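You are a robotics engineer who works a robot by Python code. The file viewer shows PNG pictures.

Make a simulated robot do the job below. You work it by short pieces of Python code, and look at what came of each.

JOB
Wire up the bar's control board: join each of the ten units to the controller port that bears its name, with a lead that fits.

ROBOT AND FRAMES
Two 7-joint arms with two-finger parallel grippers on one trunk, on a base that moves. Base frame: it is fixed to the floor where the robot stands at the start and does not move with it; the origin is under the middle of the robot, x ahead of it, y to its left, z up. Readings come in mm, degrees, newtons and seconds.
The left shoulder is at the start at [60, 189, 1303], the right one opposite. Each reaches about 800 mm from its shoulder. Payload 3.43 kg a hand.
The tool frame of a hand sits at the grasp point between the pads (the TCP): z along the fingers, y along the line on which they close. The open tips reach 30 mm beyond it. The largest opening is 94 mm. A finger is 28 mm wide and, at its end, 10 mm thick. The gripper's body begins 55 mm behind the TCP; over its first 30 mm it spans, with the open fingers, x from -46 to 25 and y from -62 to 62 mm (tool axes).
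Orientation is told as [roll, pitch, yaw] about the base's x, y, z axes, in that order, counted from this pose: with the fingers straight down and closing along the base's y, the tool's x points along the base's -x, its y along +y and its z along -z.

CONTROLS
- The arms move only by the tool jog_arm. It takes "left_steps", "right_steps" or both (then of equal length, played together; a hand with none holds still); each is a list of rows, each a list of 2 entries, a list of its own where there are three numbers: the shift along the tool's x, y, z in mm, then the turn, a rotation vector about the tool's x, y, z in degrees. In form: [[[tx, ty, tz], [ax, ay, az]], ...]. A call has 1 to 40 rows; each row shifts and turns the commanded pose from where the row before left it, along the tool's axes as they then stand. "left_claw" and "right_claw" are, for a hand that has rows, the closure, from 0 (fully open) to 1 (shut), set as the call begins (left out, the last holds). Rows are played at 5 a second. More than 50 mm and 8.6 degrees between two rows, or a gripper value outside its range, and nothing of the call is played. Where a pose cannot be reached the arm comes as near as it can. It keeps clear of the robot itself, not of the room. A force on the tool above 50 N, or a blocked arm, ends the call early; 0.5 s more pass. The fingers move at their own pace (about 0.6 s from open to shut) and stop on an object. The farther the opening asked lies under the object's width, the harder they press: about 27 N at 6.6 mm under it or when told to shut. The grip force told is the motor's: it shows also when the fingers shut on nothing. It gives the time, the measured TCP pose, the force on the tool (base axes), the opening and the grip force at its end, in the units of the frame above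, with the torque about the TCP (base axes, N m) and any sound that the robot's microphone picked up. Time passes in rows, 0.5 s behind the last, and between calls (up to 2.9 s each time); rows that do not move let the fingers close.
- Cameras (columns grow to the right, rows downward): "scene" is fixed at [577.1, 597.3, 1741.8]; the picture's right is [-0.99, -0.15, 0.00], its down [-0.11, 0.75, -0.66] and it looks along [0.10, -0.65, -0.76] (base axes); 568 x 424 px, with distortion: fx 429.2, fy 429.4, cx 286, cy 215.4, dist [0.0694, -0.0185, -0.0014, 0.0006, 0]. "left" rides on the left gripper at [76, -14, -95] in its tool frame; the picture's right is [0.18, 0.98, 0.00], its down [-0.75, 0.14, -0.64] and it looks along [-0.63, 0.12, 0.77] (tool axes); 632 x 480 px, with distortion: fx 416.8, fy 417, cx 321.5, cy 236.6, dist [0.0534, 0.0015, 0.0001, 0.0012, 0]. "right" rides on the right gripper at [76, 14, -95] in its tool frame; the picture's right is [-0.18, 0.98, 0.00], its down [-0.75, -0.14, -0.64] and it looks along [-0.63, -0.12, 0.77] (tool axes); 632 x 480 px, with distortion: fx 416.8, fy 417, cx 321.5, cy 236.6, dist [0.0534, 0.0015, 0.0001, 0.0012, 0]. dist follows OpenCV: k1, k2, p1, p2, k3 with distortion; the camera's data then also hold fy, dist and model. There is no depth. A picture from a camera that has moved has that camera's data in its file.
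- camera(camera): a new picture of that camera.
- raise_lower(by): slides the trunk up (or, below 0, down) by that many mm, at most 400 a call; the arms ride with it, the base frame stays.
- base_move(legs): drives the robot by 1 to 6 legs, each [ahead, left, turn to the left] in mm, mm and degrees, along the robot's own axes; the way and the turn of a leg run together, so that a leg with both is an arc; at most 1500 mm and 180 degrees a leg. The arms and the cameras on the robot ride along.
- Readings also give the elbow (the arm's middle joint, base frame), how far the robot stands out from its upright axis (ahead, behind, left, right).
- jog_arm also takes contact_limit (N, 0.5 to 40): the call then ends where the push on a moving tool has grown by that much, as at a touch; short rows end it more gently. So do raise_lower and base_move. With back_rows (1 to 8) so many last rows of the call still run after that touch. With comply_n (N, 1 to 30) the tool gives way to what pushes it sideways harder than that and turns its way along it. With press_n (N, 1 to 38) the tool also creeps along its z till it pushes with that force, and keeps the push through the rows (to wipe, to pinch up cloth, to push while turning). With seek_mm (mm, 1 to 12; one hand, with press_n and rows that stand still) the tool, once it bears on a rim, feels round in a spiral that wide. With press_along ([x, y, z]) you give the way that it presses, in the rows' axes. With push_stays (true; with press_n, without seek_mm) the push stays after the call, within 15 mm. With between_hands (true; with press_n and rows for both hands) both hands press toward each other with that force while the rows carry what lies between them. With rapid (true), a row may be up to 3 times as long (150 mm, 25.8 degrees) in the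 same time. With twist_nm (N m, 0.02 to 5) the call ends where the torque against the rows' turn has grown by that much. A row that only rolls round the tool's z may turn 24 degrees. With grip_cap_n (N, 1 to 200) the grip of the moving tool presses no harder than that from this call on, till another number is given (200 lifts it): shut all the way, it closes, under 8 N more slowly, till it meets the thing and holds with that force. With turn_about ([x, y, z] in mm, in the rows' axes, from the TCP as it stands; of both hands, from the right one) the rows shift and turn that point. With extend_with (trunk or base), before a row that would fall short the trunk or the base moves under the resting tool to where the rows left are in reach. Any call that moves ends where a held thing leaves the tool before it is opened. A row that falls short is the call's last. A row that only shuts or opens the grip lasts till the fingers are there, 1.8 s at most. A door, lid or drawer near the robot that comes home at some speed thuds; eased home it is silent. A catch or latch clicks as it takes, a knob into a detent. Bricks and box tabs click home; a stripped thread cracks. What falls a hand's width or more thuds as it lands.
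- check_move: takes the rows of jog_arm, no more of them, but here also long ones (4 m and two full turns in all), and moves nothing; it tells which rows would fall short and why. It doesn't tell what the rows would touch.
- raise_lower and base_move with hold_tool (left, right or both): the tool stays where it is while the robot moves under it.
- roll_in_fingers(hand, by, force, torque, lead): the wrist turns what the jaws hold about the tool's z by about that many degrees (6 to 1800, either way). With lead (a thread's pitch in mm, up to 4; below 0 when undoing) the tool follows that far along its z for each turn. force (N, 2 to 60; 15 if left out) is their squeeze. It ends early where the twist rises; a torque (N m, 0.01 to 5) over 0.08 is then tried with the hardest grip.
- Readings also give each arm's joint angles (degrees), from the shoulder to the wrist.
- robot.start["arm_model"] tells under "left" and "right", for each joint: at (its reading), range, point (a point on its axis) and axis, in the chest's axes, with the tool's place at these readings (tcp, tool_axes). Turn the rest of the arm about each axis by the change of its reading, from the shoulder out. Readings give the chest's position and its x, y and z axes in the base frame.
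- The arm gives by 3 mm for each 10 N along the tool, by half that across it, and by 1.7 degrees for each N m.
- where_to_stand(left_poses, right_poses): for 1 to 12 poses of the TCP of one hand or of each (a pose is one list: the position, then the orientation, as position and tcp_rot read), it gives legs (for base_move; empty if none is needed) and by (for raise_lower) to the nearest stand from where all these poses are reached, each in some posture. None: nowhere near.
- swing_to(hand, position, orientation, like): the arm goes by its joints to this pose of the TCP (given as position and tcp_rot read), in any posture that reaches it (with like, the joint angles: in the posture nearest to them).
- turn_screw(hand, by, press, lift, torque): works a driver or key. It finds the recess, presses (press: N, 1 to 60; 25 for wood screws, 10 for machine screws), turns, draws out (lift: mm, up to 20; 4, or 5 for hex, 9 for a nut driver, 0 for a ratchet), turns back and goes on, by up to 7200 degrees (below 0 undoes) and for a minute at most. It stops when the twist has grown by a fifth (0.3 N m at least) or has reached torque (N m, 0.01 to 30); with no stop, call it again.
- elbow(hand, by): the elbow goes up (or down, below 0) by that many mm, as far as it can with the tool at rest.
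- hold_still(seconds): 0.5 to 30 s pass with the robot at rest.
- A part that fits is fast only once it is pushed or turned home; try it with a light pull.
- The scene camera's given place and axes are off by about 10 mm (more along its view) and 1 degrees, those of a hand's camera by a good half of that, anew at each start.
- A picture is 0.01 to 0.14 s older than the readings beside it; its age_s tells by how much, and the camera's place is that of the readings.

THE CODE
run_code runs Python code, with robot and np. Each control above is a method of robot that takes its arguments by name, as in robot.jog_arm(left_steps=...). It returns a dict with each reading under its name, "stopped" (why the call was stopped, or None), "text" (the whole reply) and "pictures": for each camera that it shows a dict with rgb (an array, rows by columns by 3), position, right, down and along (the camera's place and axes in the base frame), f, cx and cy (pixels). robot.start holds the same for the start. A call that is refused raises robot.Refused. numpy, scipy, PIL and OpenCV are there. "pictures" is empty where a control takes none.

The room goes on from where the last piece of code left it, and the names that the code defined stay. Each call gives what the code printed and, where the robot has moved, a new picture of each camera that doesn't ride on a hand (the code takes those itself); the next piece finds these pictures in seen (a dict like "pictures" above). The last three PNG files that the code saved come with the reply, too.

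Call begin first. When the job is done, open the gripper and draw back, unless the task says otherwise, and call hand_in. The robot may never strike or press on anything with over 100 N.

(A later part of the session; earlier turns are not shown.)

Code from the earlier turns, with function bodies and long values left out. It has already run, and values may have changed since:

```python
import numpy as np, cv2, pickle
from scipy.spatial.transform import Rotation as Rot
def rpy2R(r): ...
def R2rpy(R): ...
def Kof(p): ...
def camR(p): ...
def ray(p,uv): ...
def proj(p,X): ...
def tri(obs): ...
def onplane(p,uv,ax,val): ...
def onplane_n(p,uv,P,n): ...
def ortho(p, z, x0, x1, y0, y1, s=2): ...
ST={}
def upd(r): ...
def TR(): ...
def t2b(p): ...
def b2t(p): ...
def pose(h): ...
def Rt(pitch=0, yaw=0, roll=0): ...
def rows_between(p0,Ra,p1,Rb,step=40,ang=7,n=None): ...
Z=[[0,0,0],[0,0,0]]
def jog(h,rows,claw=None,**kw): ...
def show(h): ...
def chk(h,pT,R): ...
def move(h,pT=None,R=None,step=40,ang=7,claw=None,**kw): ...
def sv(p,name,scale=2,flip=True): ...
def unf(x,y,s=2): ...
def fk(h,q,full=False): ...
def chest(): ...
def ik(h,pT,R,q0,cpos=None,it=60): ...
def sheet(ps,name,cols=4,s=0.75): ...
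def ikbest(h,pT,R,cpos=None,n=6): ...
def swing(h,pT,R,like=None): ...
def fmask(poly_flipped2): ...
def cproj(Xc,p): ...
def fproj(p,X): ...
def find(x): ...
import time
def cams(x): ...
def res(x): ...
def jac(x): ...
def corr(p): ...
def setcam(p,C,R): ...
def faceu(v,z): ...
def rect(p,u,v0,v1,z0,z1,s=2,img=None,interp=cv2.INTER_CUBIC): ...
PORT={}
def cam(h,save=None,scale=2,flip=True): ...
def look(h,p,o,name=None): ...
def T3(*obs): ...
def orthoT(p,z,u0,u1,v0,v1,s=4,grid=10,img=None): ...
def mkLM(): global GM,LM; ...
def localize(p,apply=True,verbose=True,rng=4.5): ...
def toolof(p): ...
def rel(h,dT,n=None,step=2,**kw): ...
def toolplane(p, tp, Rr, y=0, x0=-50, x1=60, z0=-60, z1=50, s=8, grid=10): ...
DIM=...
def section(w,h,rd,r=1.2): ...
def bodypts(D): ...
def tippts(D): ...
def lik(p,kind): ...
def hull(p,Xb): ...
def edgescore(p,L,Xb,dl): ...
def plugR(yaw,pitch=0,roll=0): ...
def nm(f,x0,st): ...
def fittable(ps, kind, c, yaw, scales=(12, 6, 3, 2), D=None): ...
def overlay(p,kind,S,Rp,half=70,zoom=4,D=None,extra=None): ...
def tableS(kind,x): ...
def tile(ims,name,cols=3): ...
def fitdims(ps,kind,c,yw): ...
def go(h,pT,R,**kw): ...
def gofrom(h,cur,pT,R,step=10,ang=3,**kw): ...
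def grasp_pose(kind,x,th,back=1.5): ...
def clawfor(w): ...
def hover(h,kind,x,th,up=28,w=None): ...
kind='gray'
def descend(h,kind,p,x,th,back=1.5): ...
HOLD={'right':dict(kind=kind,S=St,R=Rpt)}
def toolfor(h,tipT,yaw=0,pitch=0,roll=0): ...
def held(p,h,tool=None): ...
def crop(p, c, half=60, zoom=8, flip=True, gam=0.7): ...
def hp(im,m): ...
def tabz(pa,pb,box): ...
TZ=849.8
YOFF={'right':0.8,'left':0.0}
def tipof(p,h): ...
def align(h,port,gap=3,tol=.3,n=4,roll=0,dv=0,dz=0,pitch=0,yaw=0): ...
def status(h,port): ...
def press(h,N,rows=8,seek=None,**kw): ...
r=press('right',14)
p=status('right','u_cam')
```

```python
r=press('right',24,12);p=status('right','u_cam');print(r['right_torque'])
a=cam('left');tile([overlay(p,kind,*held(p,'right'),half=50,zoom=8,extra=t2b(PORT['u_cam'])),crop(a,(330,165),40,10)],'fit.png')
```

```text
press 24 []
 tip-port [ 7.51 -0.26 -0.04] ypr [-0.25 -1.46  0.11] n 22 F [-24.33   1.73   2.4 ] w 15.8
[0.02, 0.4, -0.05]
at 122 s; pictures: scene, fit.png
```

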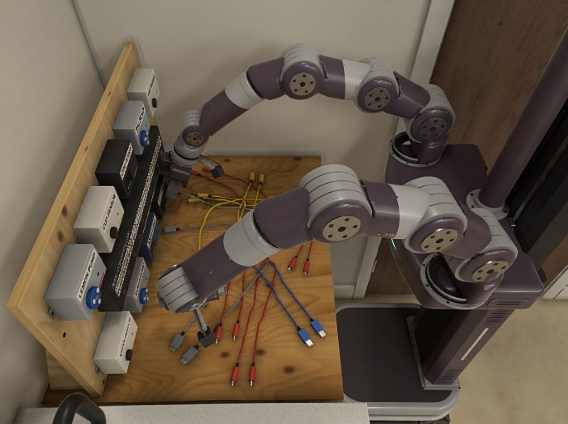

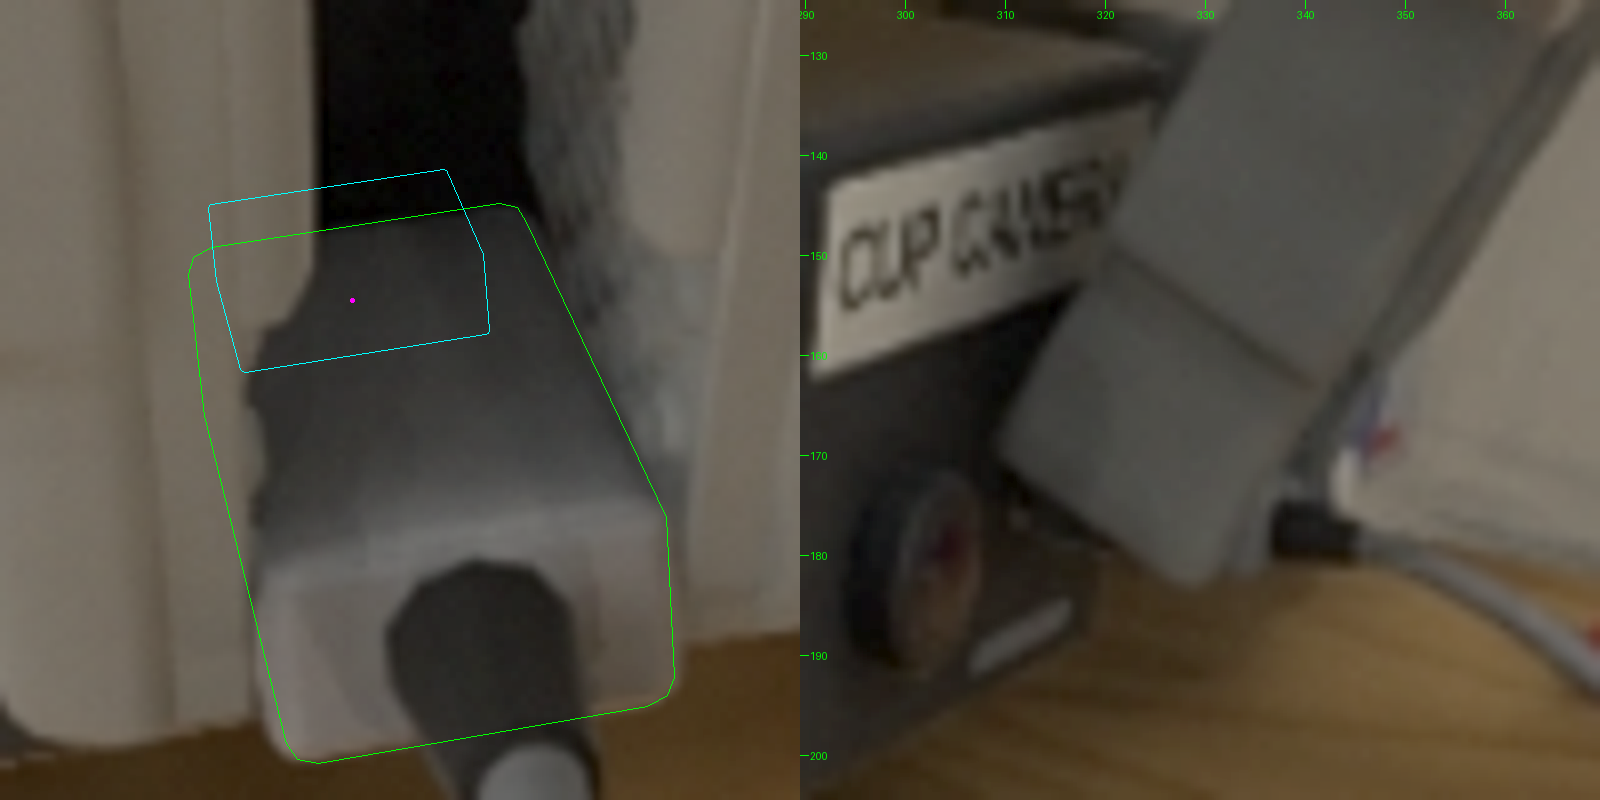

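```python
r=upd(robot.hold_still(seconds=.5));show('right');p=status('right','u_cam')
F=b2t(ST['right_force'])
if F[0]<-4:
    for i in range(6):
        rel('right',[-1.5,0,0],n=1);F=b2t(ST['right_force']);print(F)
        if F[0]>-3: break
p=status('right','u_cam')
```

```text
right T [ 944.78 -307.18  925.9 ] rpyT [  0.  -24.3  -0.3] F [-25.48   2.11   3.5 ] w 15.8 g 27.0 j [-3.3, 60.0, 4.6, 62.7, -2.5, 28.5, 5.3] t 122.8
 tip-port [ 7.51 -0.26 -0.04] ypr [-0.25 -1.47  0.1 ] n 22 F [-25.48   2.11   3.5 ] w 15.8
[-21.55   0.07   3.2 ]
[-19.56   1.17   3.  ]
[-15.91   1.2    2.9 ]
[-11.54   1.32   1.6 ]
[-6.96  0.8   0.3 ]
[-4.27  1.18 -0.5 ]
 tip-port [ 7.61 -0.27  0.03] ypr [-0.22 -0.46  0.14] n 22 F [-4.27  1.18 -0.5 ] w 15.8
at 125 s; pictures: scene
```

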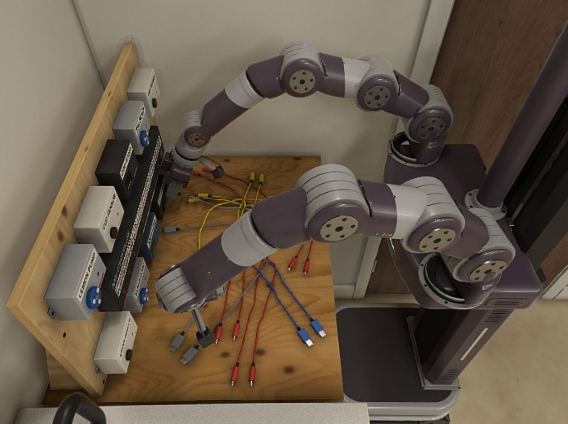

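```python
rel('right',[-1,0,0],n=1)
jog('right',[Z]*3,claw=clawfor(23));p1=status('right','u_cam')
rel('right',[-4,0,-1.5],n=2);p2=status('right','u_cam')
def seated(port,gap=0): return t2b(PORT[port]-[gap,0,0]),plugR(0)
im1=overlay(p2,kind,*seated('u_cam',1.5),half=50,zoom=8)
jog('right',[Z]*4,claw=1);p3=status('right','u_cam')
r=press('right',24,14);p4=status('right','u_cam');print(r['right_torque'])
tile([im1,overlay(p4,kind,*seated('u_cam',1.5),half=50,zoom=8)],'fit.png')
```

```text
tip-port [ 7.62 -1.24  0.48] ypr [-0.15 -0.24 -0.2 ] n 24 F [ 0.36 -0.26  0.4 ] w 22.9
 tip-port [ 3.66 -0.57 -1.91] ypr [-0.12 -0.23 -0.19] n 25 F [-0.46 -0.33 -0.8 ] w 22.9
 tip-port [ 3.26 -0.7  -1.7 ] ypr [-0.15 -0.28 -0.21] n 26 F [-0.92 -0.06  0.2 ] w 15.7
 press 24 []
 tip-port [ 4.84 -0.36 -1.93] ypr [-0.24 -1.63 -0.14] n 24 F [-23.86   2.16   3.9 ] w 15.6
[-0.04, 0.44, -0.05]
at 132 s; pictures: scene, fit.png
```

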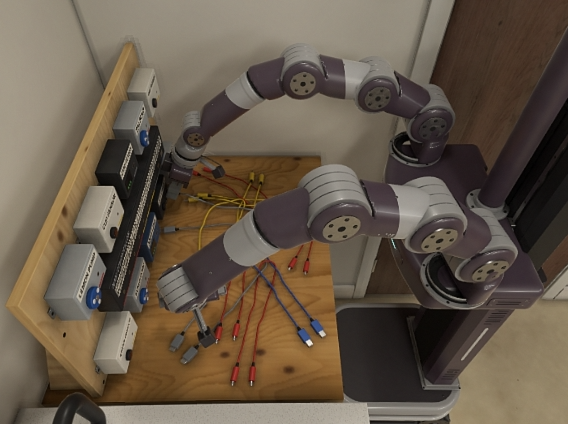

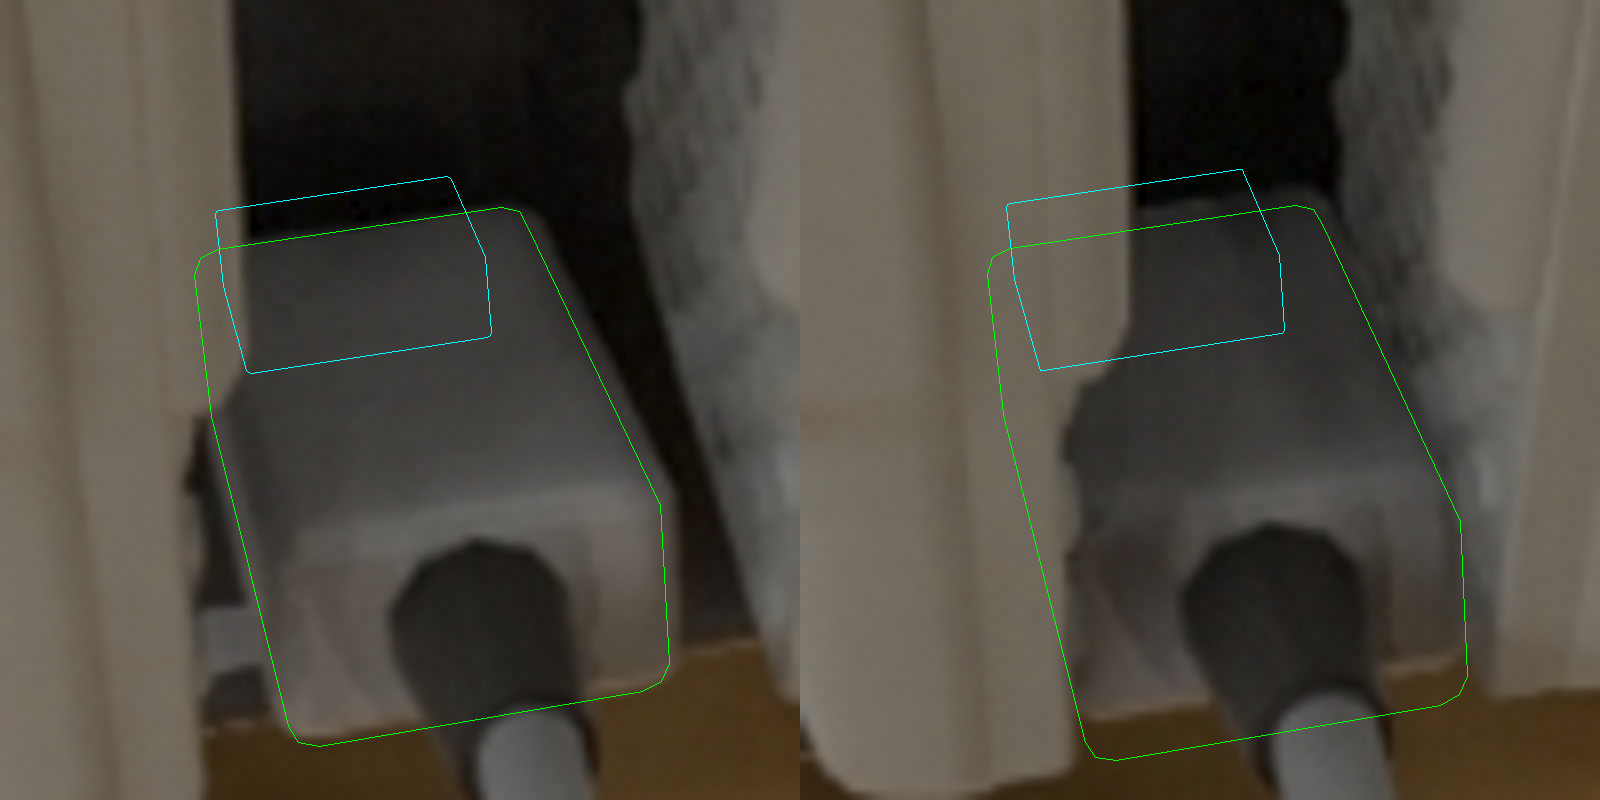

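```python
def Fm(h):
    r=jog(h,[Z]*3);return b2t(r.get(h+'_mean force',r[h+'_force']))
def ease(h,target=-1.0):
    for i in range(6):
        F=Fm(h)
        if abs(F[0]-target)<1.2: break
        d=np.clip((F[0]-target)/2.7,-9,3)
        rel(h,[d,0,0],step=3)
    return F
print(ease('right'));p=status('right','u_cam')
print(ease('right',3.5));p=status('right','u_cam')
print(ease('right',-2));p=status('right','u_cam')
jog('right',[Z]*3,claw=clawfor(24))
rel('right',[-12,0,25],step=7);rel('right',[-25,0,25],step=15)
p=status('right','u_cam');sv(p,'r.png');a=cam('left');localize(a)
tile([overlay(p,kind,*seated('u_cam',0),half=50,zoom=8),overlay(a,kind,*seated('u_cam',0),half=33,zoom=12)],'fit.png')
```

```text
[-0.7   1.56  2.19]
 tip-port [ 4.93 -0.37 -2.11] ypr [-0.28 -0.12 -0.11] n 22 F [-0.53  1.1   2.  ] w 15.6
[2.54 1.74 0.15]
 tip-port [ 4.89 -0.37 -2.09] ypr [-0.23 -0.07 -0.09] n 23 F [2.35 2.06 0.1 ] w 15.6
[-3.09  1.63  1.  ]
 tip-port [ 4.81 -0.39 -2.09] ypr [-0.19 -0.4  -0.11] n 25 F [-3.25  1.22  1.1 ] w 15.6
 tip-port [-33.13  -0.32  46.91] ypr [-0.26 -0.19 -0.11] n 41 F [-0.08 -0.49  0.7 ] w 23.8
loc n 21 d [-1.42 -0.73  0.65 -0.07 -0.06  0.01] res 0.09
at 144 s; pictures: scene, r.png, fit.png
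```

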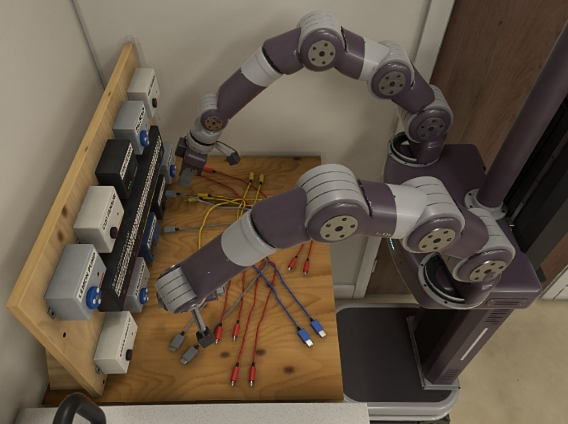

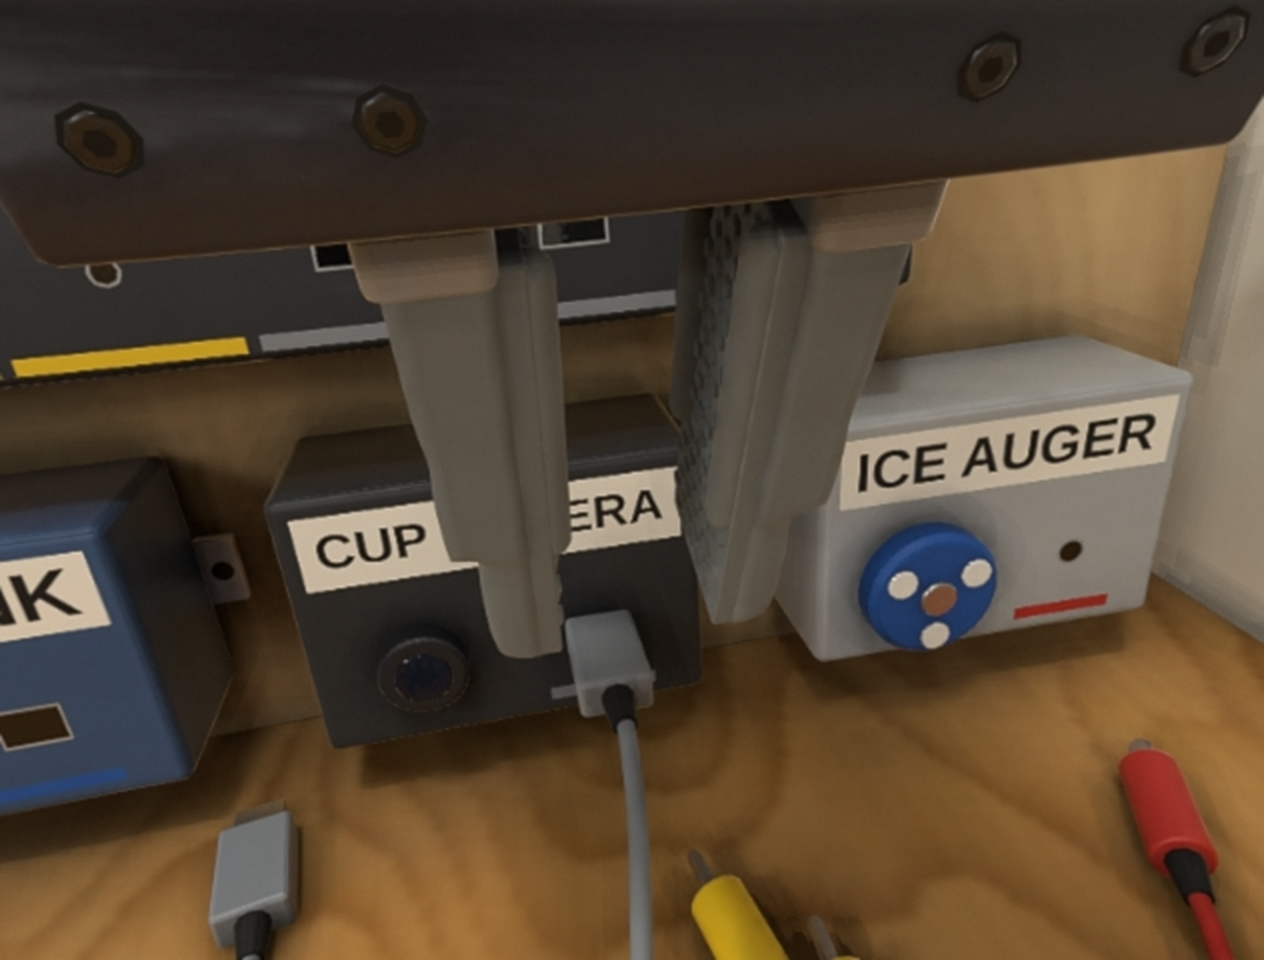

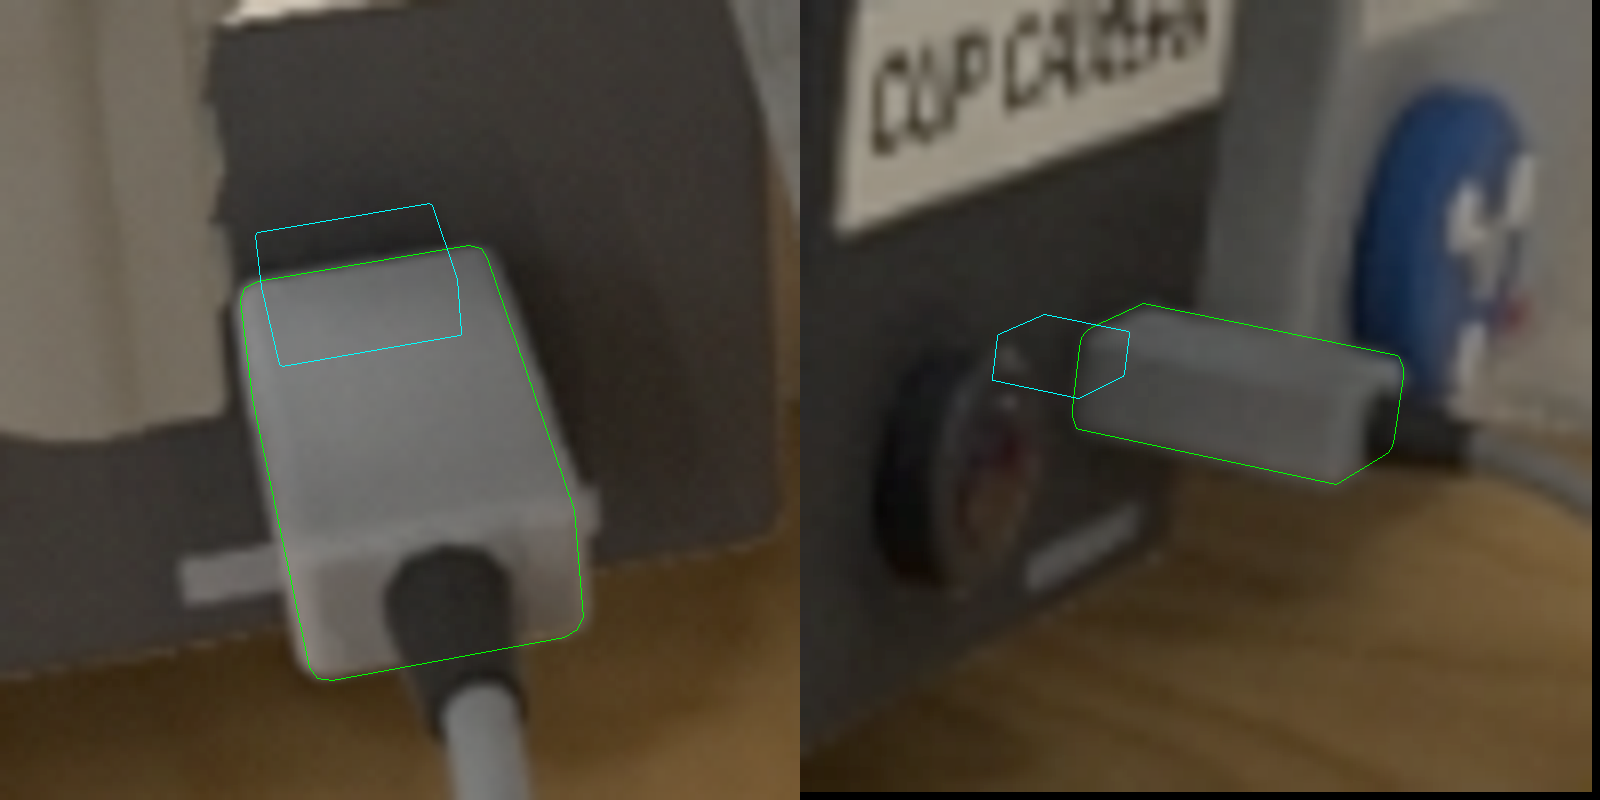

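```python
DONE={'u_cam':'gray'}
tp,Rr=toolof(p)
for uv in((45,263),(1235,143),(0,185),(1264,95)):
    print(Rr.T@(onplane_n(p,unf(*uv),tp+Rr@[0,0,-55],Rr[:,2])-tp))
go('left',[800,60,1020],Rt(15))
go('right',[800,-370,960],Rt(15),claw=0.3);jog('right',[Z]);p=cam('right','r.png');show('right')
orthoT(p,856,740,960,-510,-200,4,20).save('o.png')
```

```text
[ 21.39  47.96 -55.  ]
[ 22.27 -46.83 -55.  ]
[ 10.24  53.38 -55.  ]
[ 15.42 -54.39 -55.  ]
right T [ 802.54 -368.48  959.7 ] rpyT [  0.  -15.2   0.2] F [ 0.16  0.38 -0.4 ] w 65.6 g 0.0 j [4.3, 30.6, 15.2, 95.1, 3.4, 24.0, -7.6] t 148.8
at 149 s; pictures: scene, r.png, o.png
```

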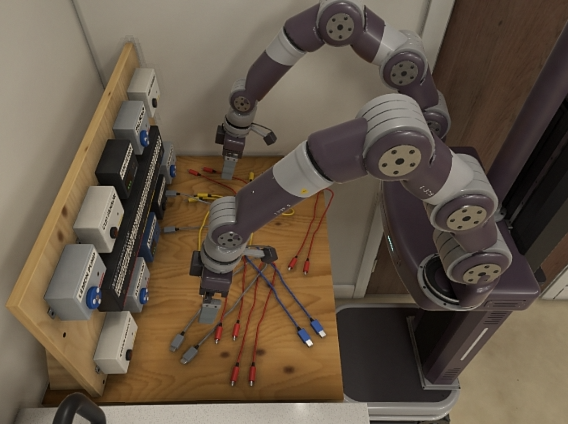

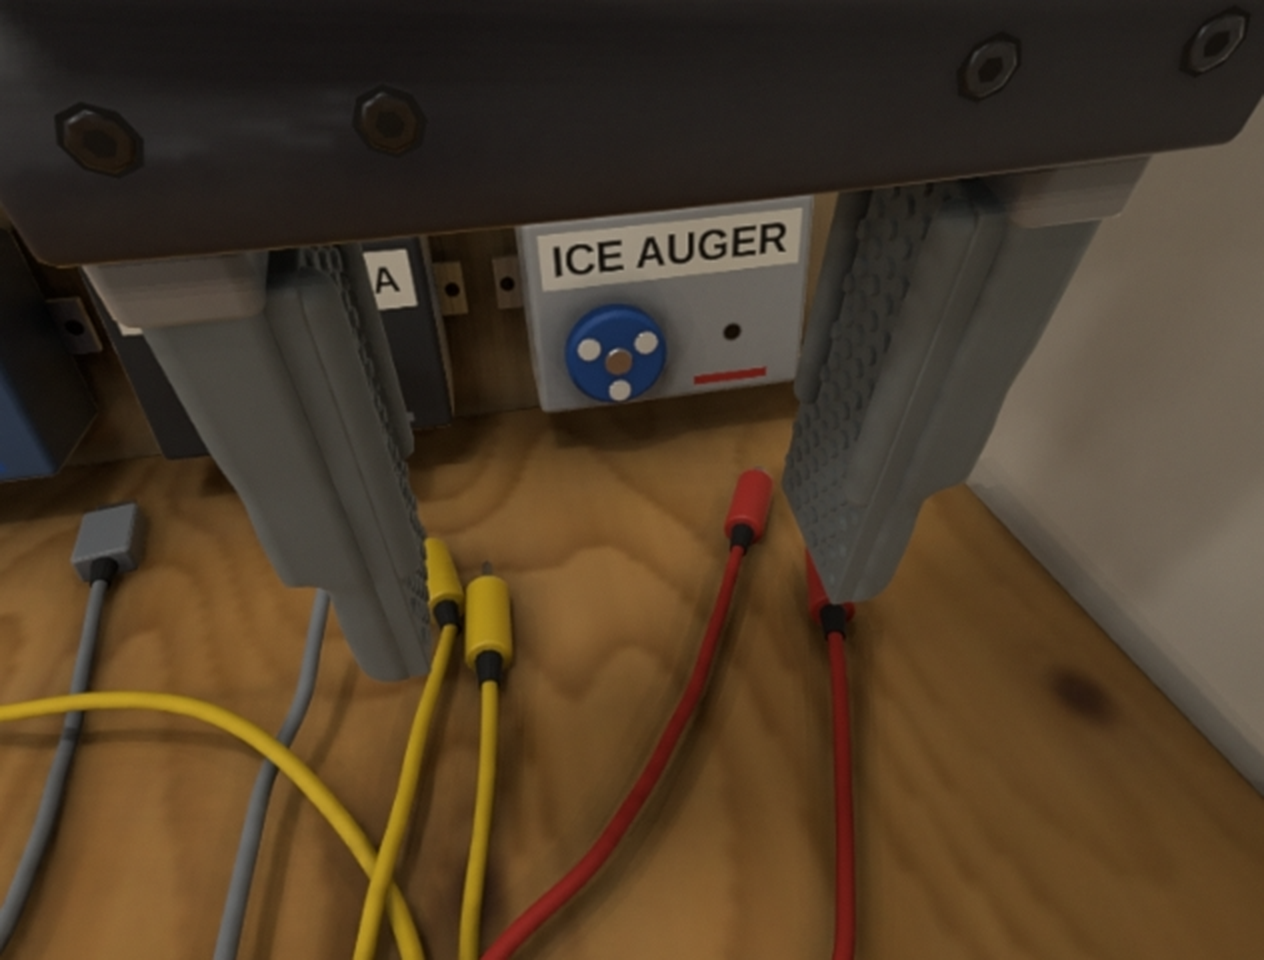

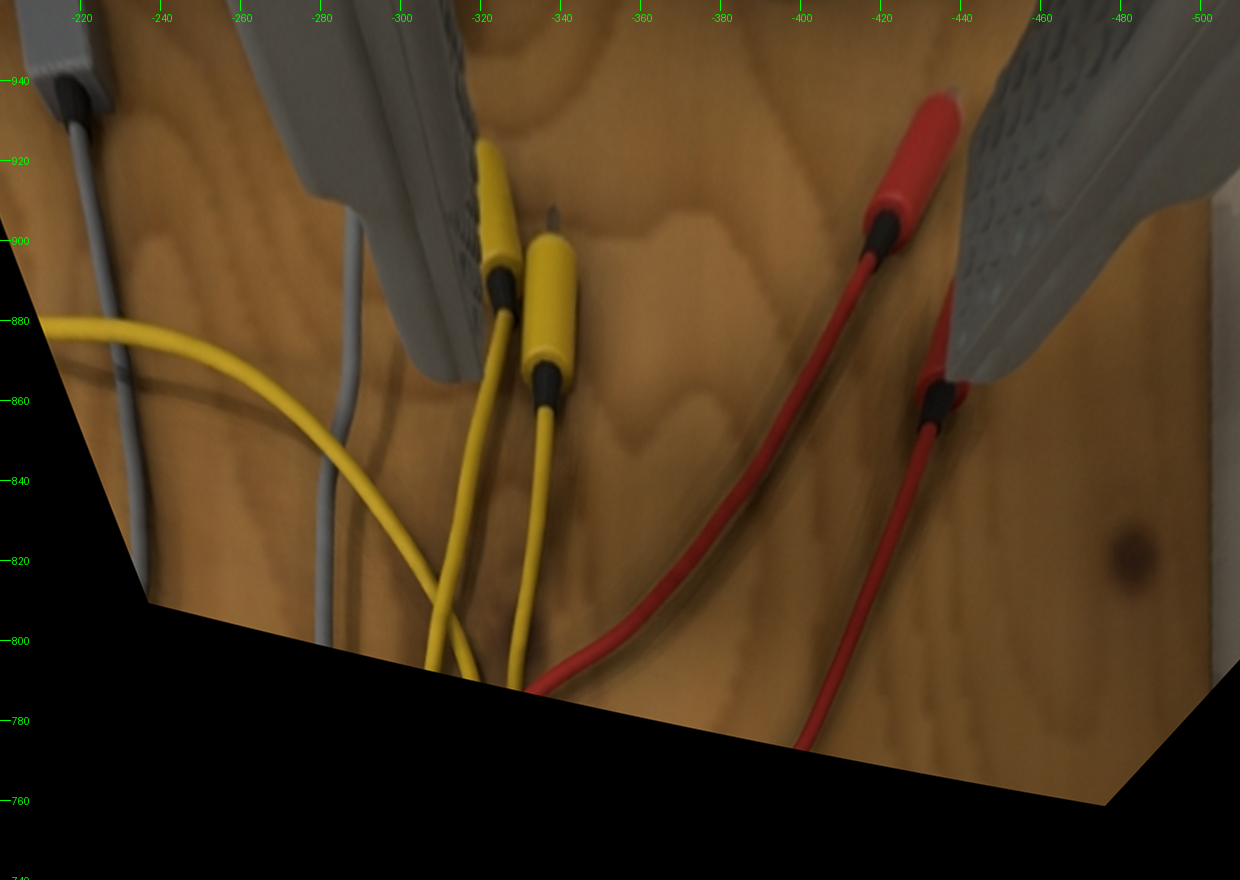

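```python
def hover(h,kind,x,th,up=28,w=None,back=2.5,fit=True):
    g,R=grasp_pose(kind,x,th,back);w=w or DIM[kind]['w']+22
    ax=plugR(x[2])[:,0]
    go(h,g+[0,0,up]-b2t(ax)*6,R,claw=clawfor(w));jog(h,[Z]);p=cam(h)
    if b2t(p['position'])[0]>700 and abs(x[2])<45: localize(p,verbose=False)
    if fit:
        x,s=fittable([p],kind,x[:2],x[2]);print('fit',x,round(s,2))
    sv(p,'h.png',1.5);overlay(p,kind,*tableS(kind,x),half=80).save('fit.png')
    return p,x
def grab(h,kind,p,x,th,back=2.5,w=None):
    w=w or DIM[kind]['w']+8
    g,R=grasp_pose(kind,x,th,back);yo=R@[0,-YOFF[h],0];g=g+b2t(yo)
    jog(h,rows_between(*toolof(p),t2b(g+[0,0,15]),R,8,3)+[Z,Z],claw=clawfor(w+3))
    p=cam(h);x1,s=fittable([p],kind,x[:2],x[2],scales=(6,3,2));print(' fit2',x1,round(s,2))
    if np.linalg.norm(x1[:2]-x[:2])<4 and abs(x1[2]-x[2])<6: x=np.r_[x1[:2],(x1[2]+x[2])/2]
    g,R=grasp_pose(kind,x,th,back);g=g+b2t(yo);cur=toolof(p);d=g+[0,0,15]-b2t(cur[0])
    jog(h,rows_between(*cur,cur[0]+t2b(d*[.8,.8,0]),R,8,3)+[Z],claw=clawfor(w))
    p0,Ra=pose(h);dn=lambda s:[(Ra.T@[0,0,-s]).tolist(),[0,0,0]]
    r=upd(robot.jog_arm(**{h+'_steps':[dn(2)]*5+[dn(.9)]*14},contact_limit=3))
    q=cam(h)
    if b2t(q['position'])[0]>700 and abs(x[2])<45: localize(q,verbose=False)
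    tp,Rr=toolof(q);tT=b2t(tp);print(' touch',bool(r['stopped']),tT,'want',g,'read z',ST[h+'_position'][2])
    return q,x,tT[2]-g[2]
def close(h,kind,q,x):
    tp,Rr=toolof(q);pit=np.degrees(np.arctan2(-Rr[2,0],-Rr[2,2]));t=np.radians(pit)
    # the finger corner stands on the table: use that for the camera's height
    dz=(TZ+14*np.sin(t)+30*np.cos(t)-0.1)-tp[2]
    q=dict(q);q['position']=q['position']+[0,0,dz];tp=tp+[0,0,dz]
    x2,s=fittable([q],kind,x[:2],x[2],scales=(6,3,2));S,Rp=tableS(kind,x2);St=Rr.T@(S-tp)
    print(' at touch',x2,round(s,2),'dz',round(dz,1),'S',St)
    im1=overlay(q,kind,S,Rp,half=60,zoom=5)
    jog(h,[Z]*4,claw=1);St[1]=YOFF[h]
    HOLD[h]=dict(kind=kind,S=St,R=Rt(pit).T@plugR(0))
    q2=cam(h);print(' width',ST[h+'_width'],ST[h+'_grasp_force'],'corner ahead of shoulder',round(float((np.array([-14,0,30])-St)@HOLD[h]['R'][:,0]),1))
    rel(h,[0,0,15],step=5);q3=cam(h);print(' F',b2t(ST[h+'_force']),ST[h+'_width'])
    tile([im1,overlay(q2,kind,*held(q2,h),half=60,zoom=5),overlay(q3,kind,*held(q3,h),half=60,zoom=5)],'fit.png');return q3
x,s=fittable([p],'gray',(950,-216),8);print(x,s)
go('right',[880,-230,960],Rt(26))
p,x=hover('right','gray',x,28,up=30);show('right')
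```

```text
[ 952.83 -214.32    9.84] 0.5764705538749695
fit [ 953.86 -215.66    9.93] 0.52
right T [ 933.35 -215.66  912.7 ] rpyT [ -0. -28.  10.] F [-0.76  0.32  0.1 ] w 37.7 g 0.0 j [-11.9, 55.9, 9.3, 66.3, -2.0, 20.5, 3.4] t 151.5
at 151 s; pictures: scene, h.png, fit.png
```

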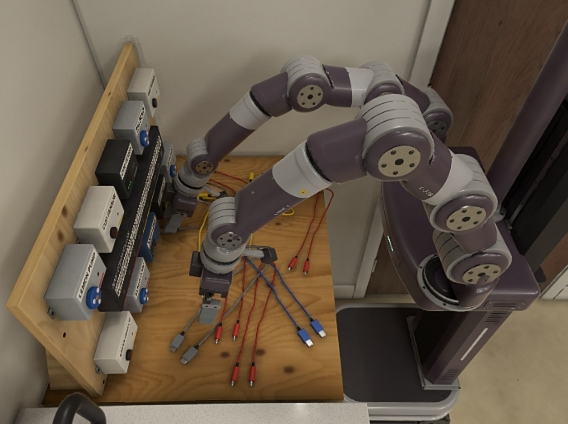

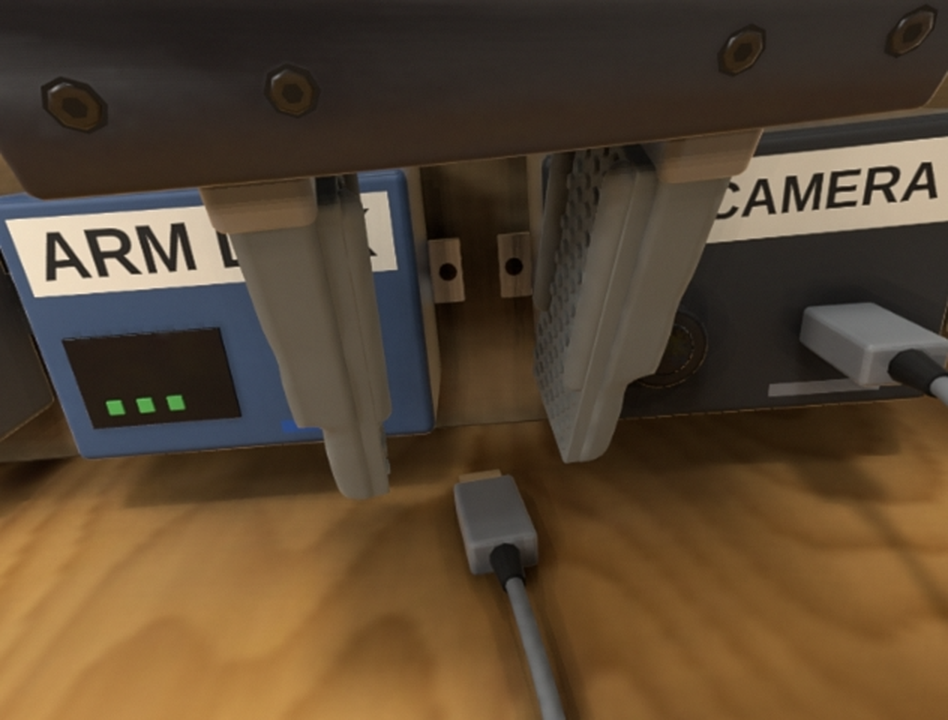

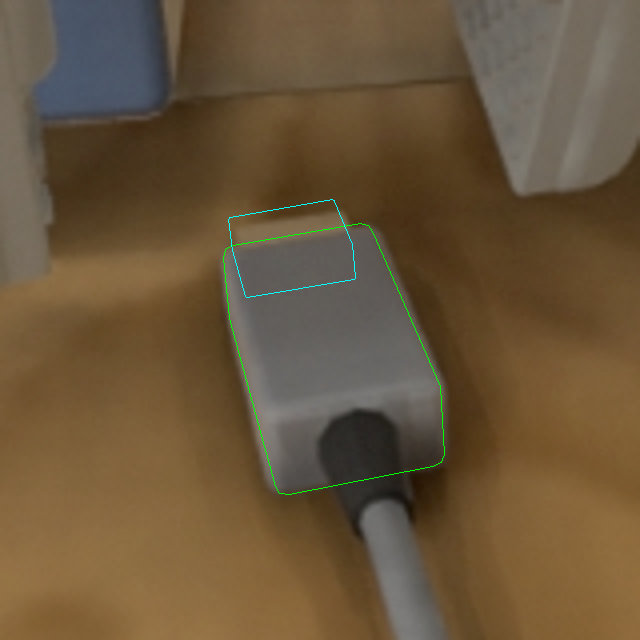

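```python
q,x,dz=grab('right','gray',p,x,28,back=4)
if abs(dz)<2.5: q=close('right','gray',q,x)
else: sv(q,'h.png',1.5)
```

```text
fit2 [ 955.09 -215.82    9.58] 0.4
 touch True [ 938.06 -221.3   882.3 ] want [ 939.02 -219.4   882.86] read z 882.6
 at touch [ 955.3  -216.8     6.39] 0.24 dz 0.5 S [-14.88   0.61  39.59]
 width 15.9 26.6 corner ahead of shoulder -5.3
 F [-0.04  0.41 -1.  ] 15.9
at 159 s; pictures: scene, fit.png
```

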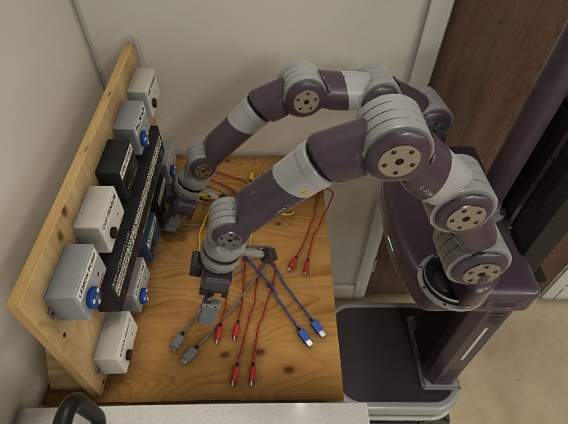

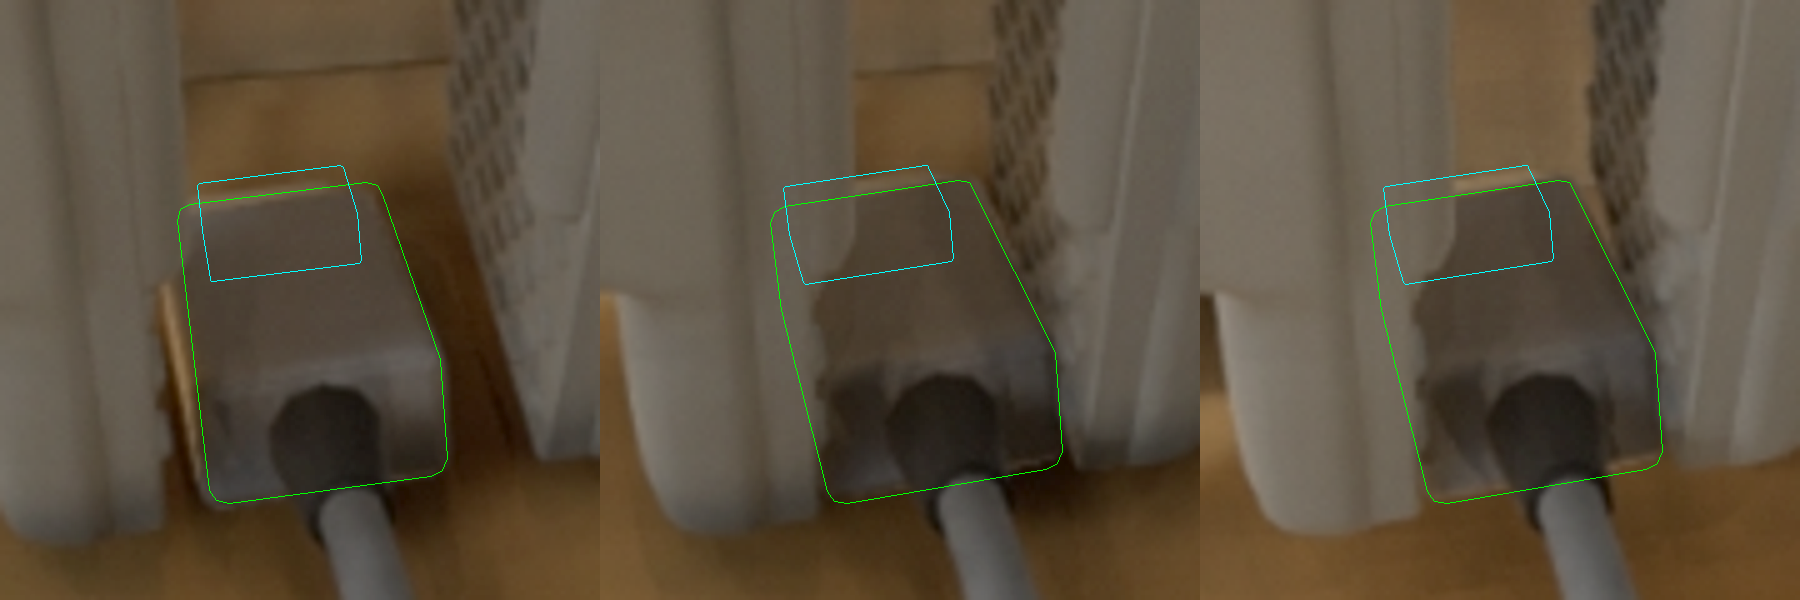

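```python
def carry(h,tipT,yaw=0,pitch=0,roll=0,lim=6,step=15):
    g,R=toolfor(h,tipT,yaw,pitch,roll);t=chk(h,g,R)
    if 'every row' not in t: raise RuntimeError(t)
    rows=rows_between(*pose(h),t2b(g),R,step,5)
    for i in range(0,len(rows),40):
        r=jog(h,rows[i:i+40],contact_limit=lim)
        if r['stopped']: show(h);raise RuntimeError(r['stopped'])
    print(' carried F',b2t(ST[h+'_force']),'w',ST[h+'_width'],'j',ST[h+'_joint angles'])
def align(h,port,gap=4,tol=.35,n=6,roll=0,dv=0,dz=0,pitch=0,yaw=0):
    tgt=PORT[port]+[-gap,dv,dz]
    for i in range(n):
        p=cam(h);ok=localize(p,verbose=False)
        if ok is None: ok=localize(p,verbose=True,rng=8)
        t,o=tipof(p,h);e=t-tgt;eo=np.abs(o-[yaw,pitch,roll]).max();print(' tip err',e,'ypr',o,'n',p.get('loc'))
        if ok is None: sv(p,'h.png',1.5);raise RuntimeError('no localisation')
        if (max(abs(e[1]),abs(e[2]))<tol and abs(e[0])<1.5 and eo<.7) or i==n-1: break
        if np.linalg.norm(e)>3 or eo>=.7:
            g,R=toolfor(h,tgt,yaw,pitch,roll);jog(h,rows_between(*toolof(p),t2b(g),R,4,2)+[Z],contact_limit=5)
        else:
            d=-e*[.7 if abs(e[0])>1 else 0,.75,.75];jog(h,[[(toolof(p)[1].T@t2b(d)).tolist(),[0,0,0]],Z])
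    return p
t0=time.time()
carry('right',[930,-225,885],5);carry('right',[930,-280,970]);carry('right',PORT['c_cam']-[18,0,0])
p=align('right','c_cam');sv(p,'h.png',1.5);overlay(p,'gray',*held(p,'right'),half=50,zoom=7,extra=t2b(PORT['c_cam'])).save('fit.png');print(time.time()-t0)
```

```text
 carried F [-0.13 -0.18 -0.4 ] w 15.9 j [-12.2, 45.1, 17.0, 77.6, -16.4, 12.5, 22.4]
 carried F [-0.18  0.13  0.1 ] w 15.9 j [-7.3, 35.5, 13.2, 82.4, -9.0, 21.0, 14.5]
 carried F [ 0.28 -0.15 -0.1 ] w 15.9 j [-3.3, 38.9, 9.7, 76.2, -2.9, 27.0, 5.1]
 tip err [-13.28   0.57  -5.28] ypr [0.12 0.07 0.06] n 79
 tip err [-0.13  0.24  1.85] ypr [-0.36 -0.05  0.03] n 78
 tip err [ 0.35 -0.29  0.66] ypr [-0.35 -0.07  0.03] n 78
 tip err [ 0.49 -0.31 -0.52] ypr [-0.35 -0.11  0.02] n 76
 tip err [ 0.66 -0.17  0.3 ] ypr [-0.35 -0.06  0.03] n 77
53.04239201545715
at 175 s; pictures: scene, h.png, fit.png
```

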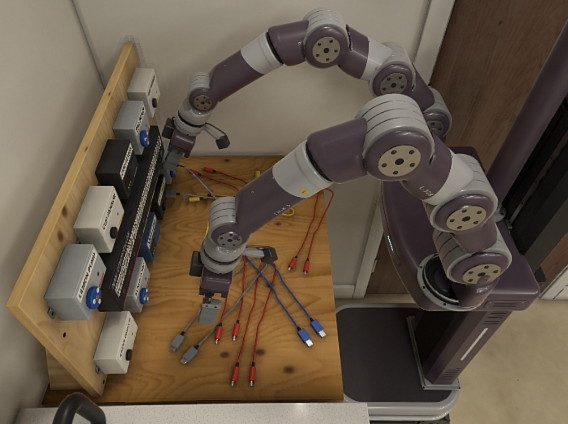

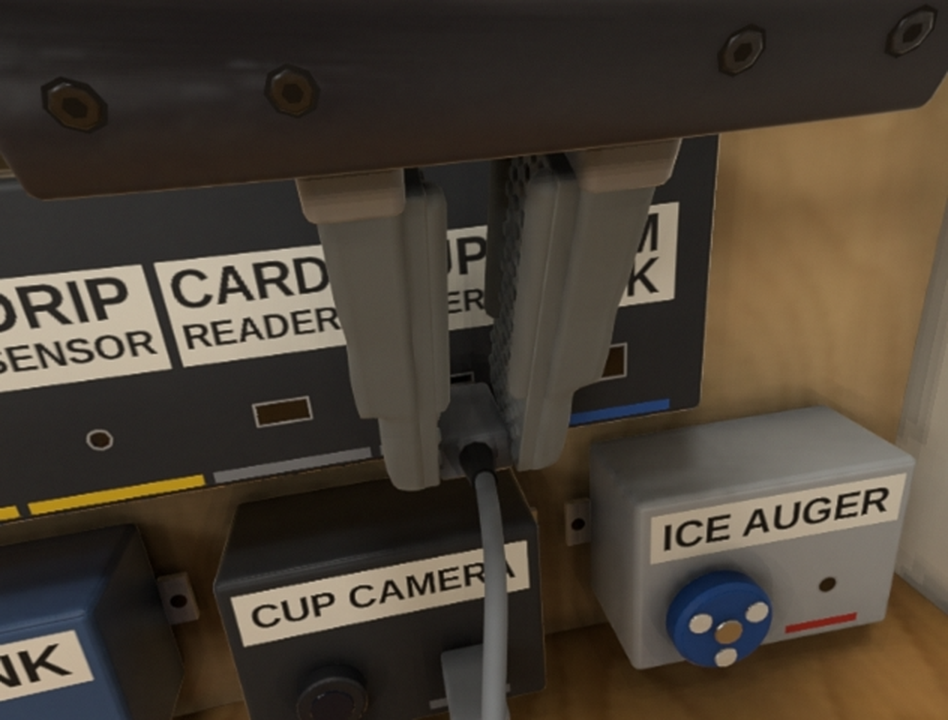

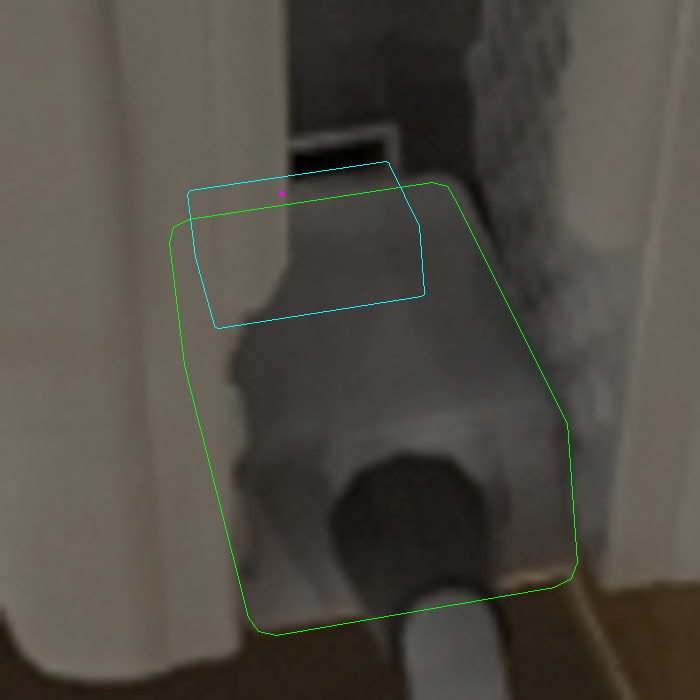

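```python
def depth(h,port,p): return tipof(p,h)[0][0]-PORT[port][0]
def enter(h,port,lim=6):
    tl=DIM[HOLD[h]['kind']]['tl']
    p0,Ra=pose(h);r=upd(robot.jog_arm(**{h+'_steps':[[(Ra.T@t2b([.9,0,0])).tolist(),[0,0,0]]]*int((tl+6)/.9)},contact_limit=lim))
    p=status(h,port);return p
rel('right',[0,0,-.4],n=1)
p=enter('right','c_cam')
if depth('right','c_cam',p)>1.5:
    press('right',14,8);p=status('right','c_cam');press('right',24,10);p=status('right','c_cam');print(ST['right_torque'])
tile([overlay(p,'gray',*held(p,'right'),half=50,zoom=7),overlay(p,'gray',*seated('c_cam'),half=50,zoom=7)],'fit.png')
```

```text
tip-port [2.77 0.51 0.41] ypr [-0.39 -0.12  0.  ] n 78 F [-1.39 -1.1  -0.4 ] w 15.9
 press 14 []
 tip-port [5.25 0.33 0.35] ypr [-0.39 -0.83 -0.01] n 78 F [-12.59  -0.84   0.1 ] w 15.9
 press 24 ['heard: snap']
 tip-port [9.17 0.24 0.12] ypr [-0.3  -1.53 -0.13] n 77 F [-23.14  -1.6    1.1 ] w 15.9
[-0.14, 0.53, 0.01]
at 184 s; pictures: scene, fit.png
```

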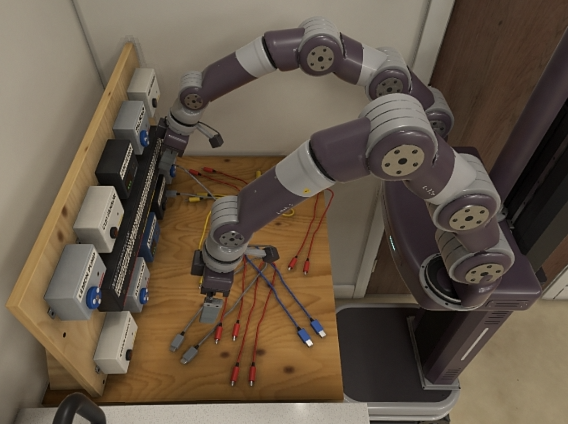

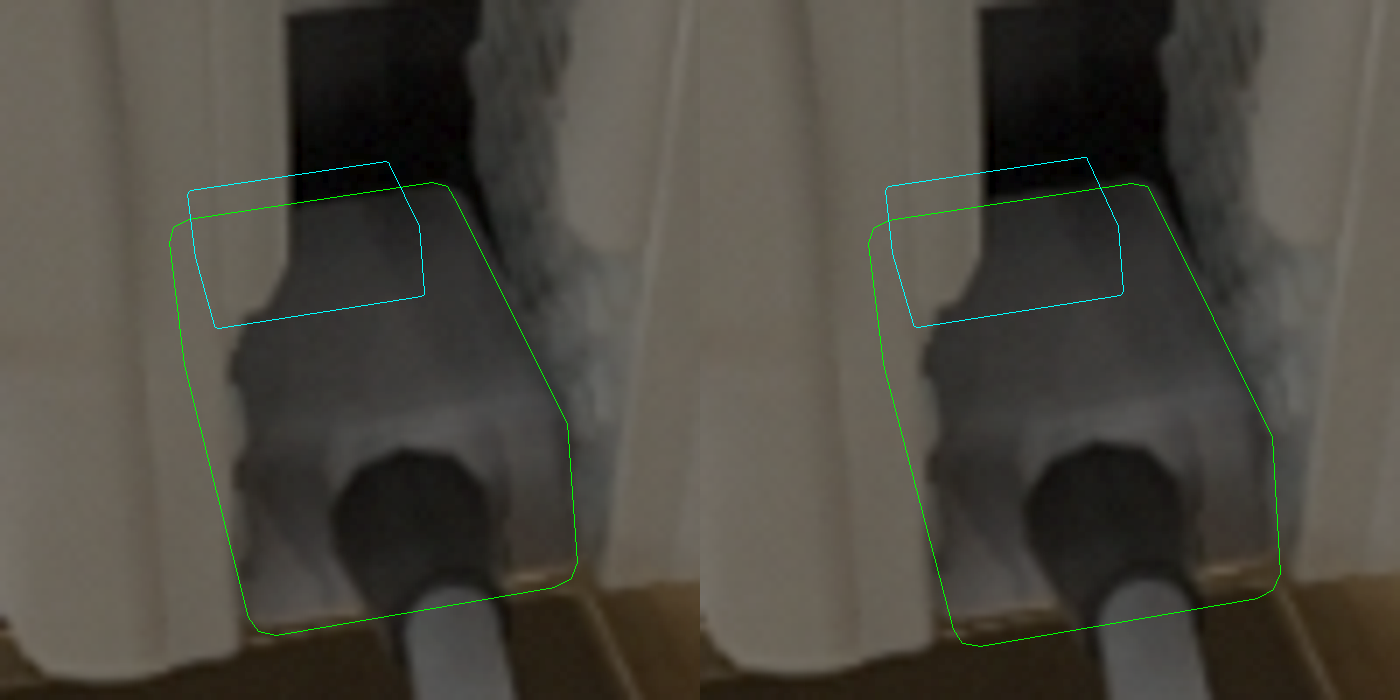

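```python
SND=[]
def upd(r):
    for k,v in r.items():
        if k not in('pictures','text'): ST[k]=v
    for l in r.get('text','').split('\n'):
        if l.startswith('heard'): SND.append((r.get('t'),l));print('  [sound]',r.get('t'),l)
    return r
def finish(h,port,pull=3.5,up=(-12,0,25),up2=(-25,0,25)):
    kind=HOLD[h]['kind']
    ease(h);p=status(h,port);d0=depth(h,port,p)
    ease(h,pull);p=status(h,port);d1=depth(h,port,p)
    if d0-d1>.6: print('CAME OUT by',d0-d1);return p
    ease(h,-3)
    jog(h,[Z]*3,claw=clawfor(DIM[kind]['w']+8))
    rel(h,up,step=7);rel(h,up2,step=15)
    p=cam(h);localize(p,verbose=False);sv(p,'h.png',1.5)
    overlay(p,kind,*seated(port,0),half=45,zoom=7).save('fit.png');DONE[port]=kind;return p
p=finish('right','c_cam')
go('right',[780,-300,1040],Rt(8),claw=0);jog('right',[Z]);p=cam('right','r.png')
```

```text
tip-port [9.21 0.21 0.17] ypr [-0.28 -0.11 -0.17] n 76 F [-0.37 -0.45  0.  ] w 15.9
 tip-port [9.18 0.21 0.21] ypr [-0.38  0.05 -0.22] n 76 F [ 4.49 -2.33 -3.  ] w 15.9
at 198 s; pictures: scene, h.png, fit.png, r.png
```

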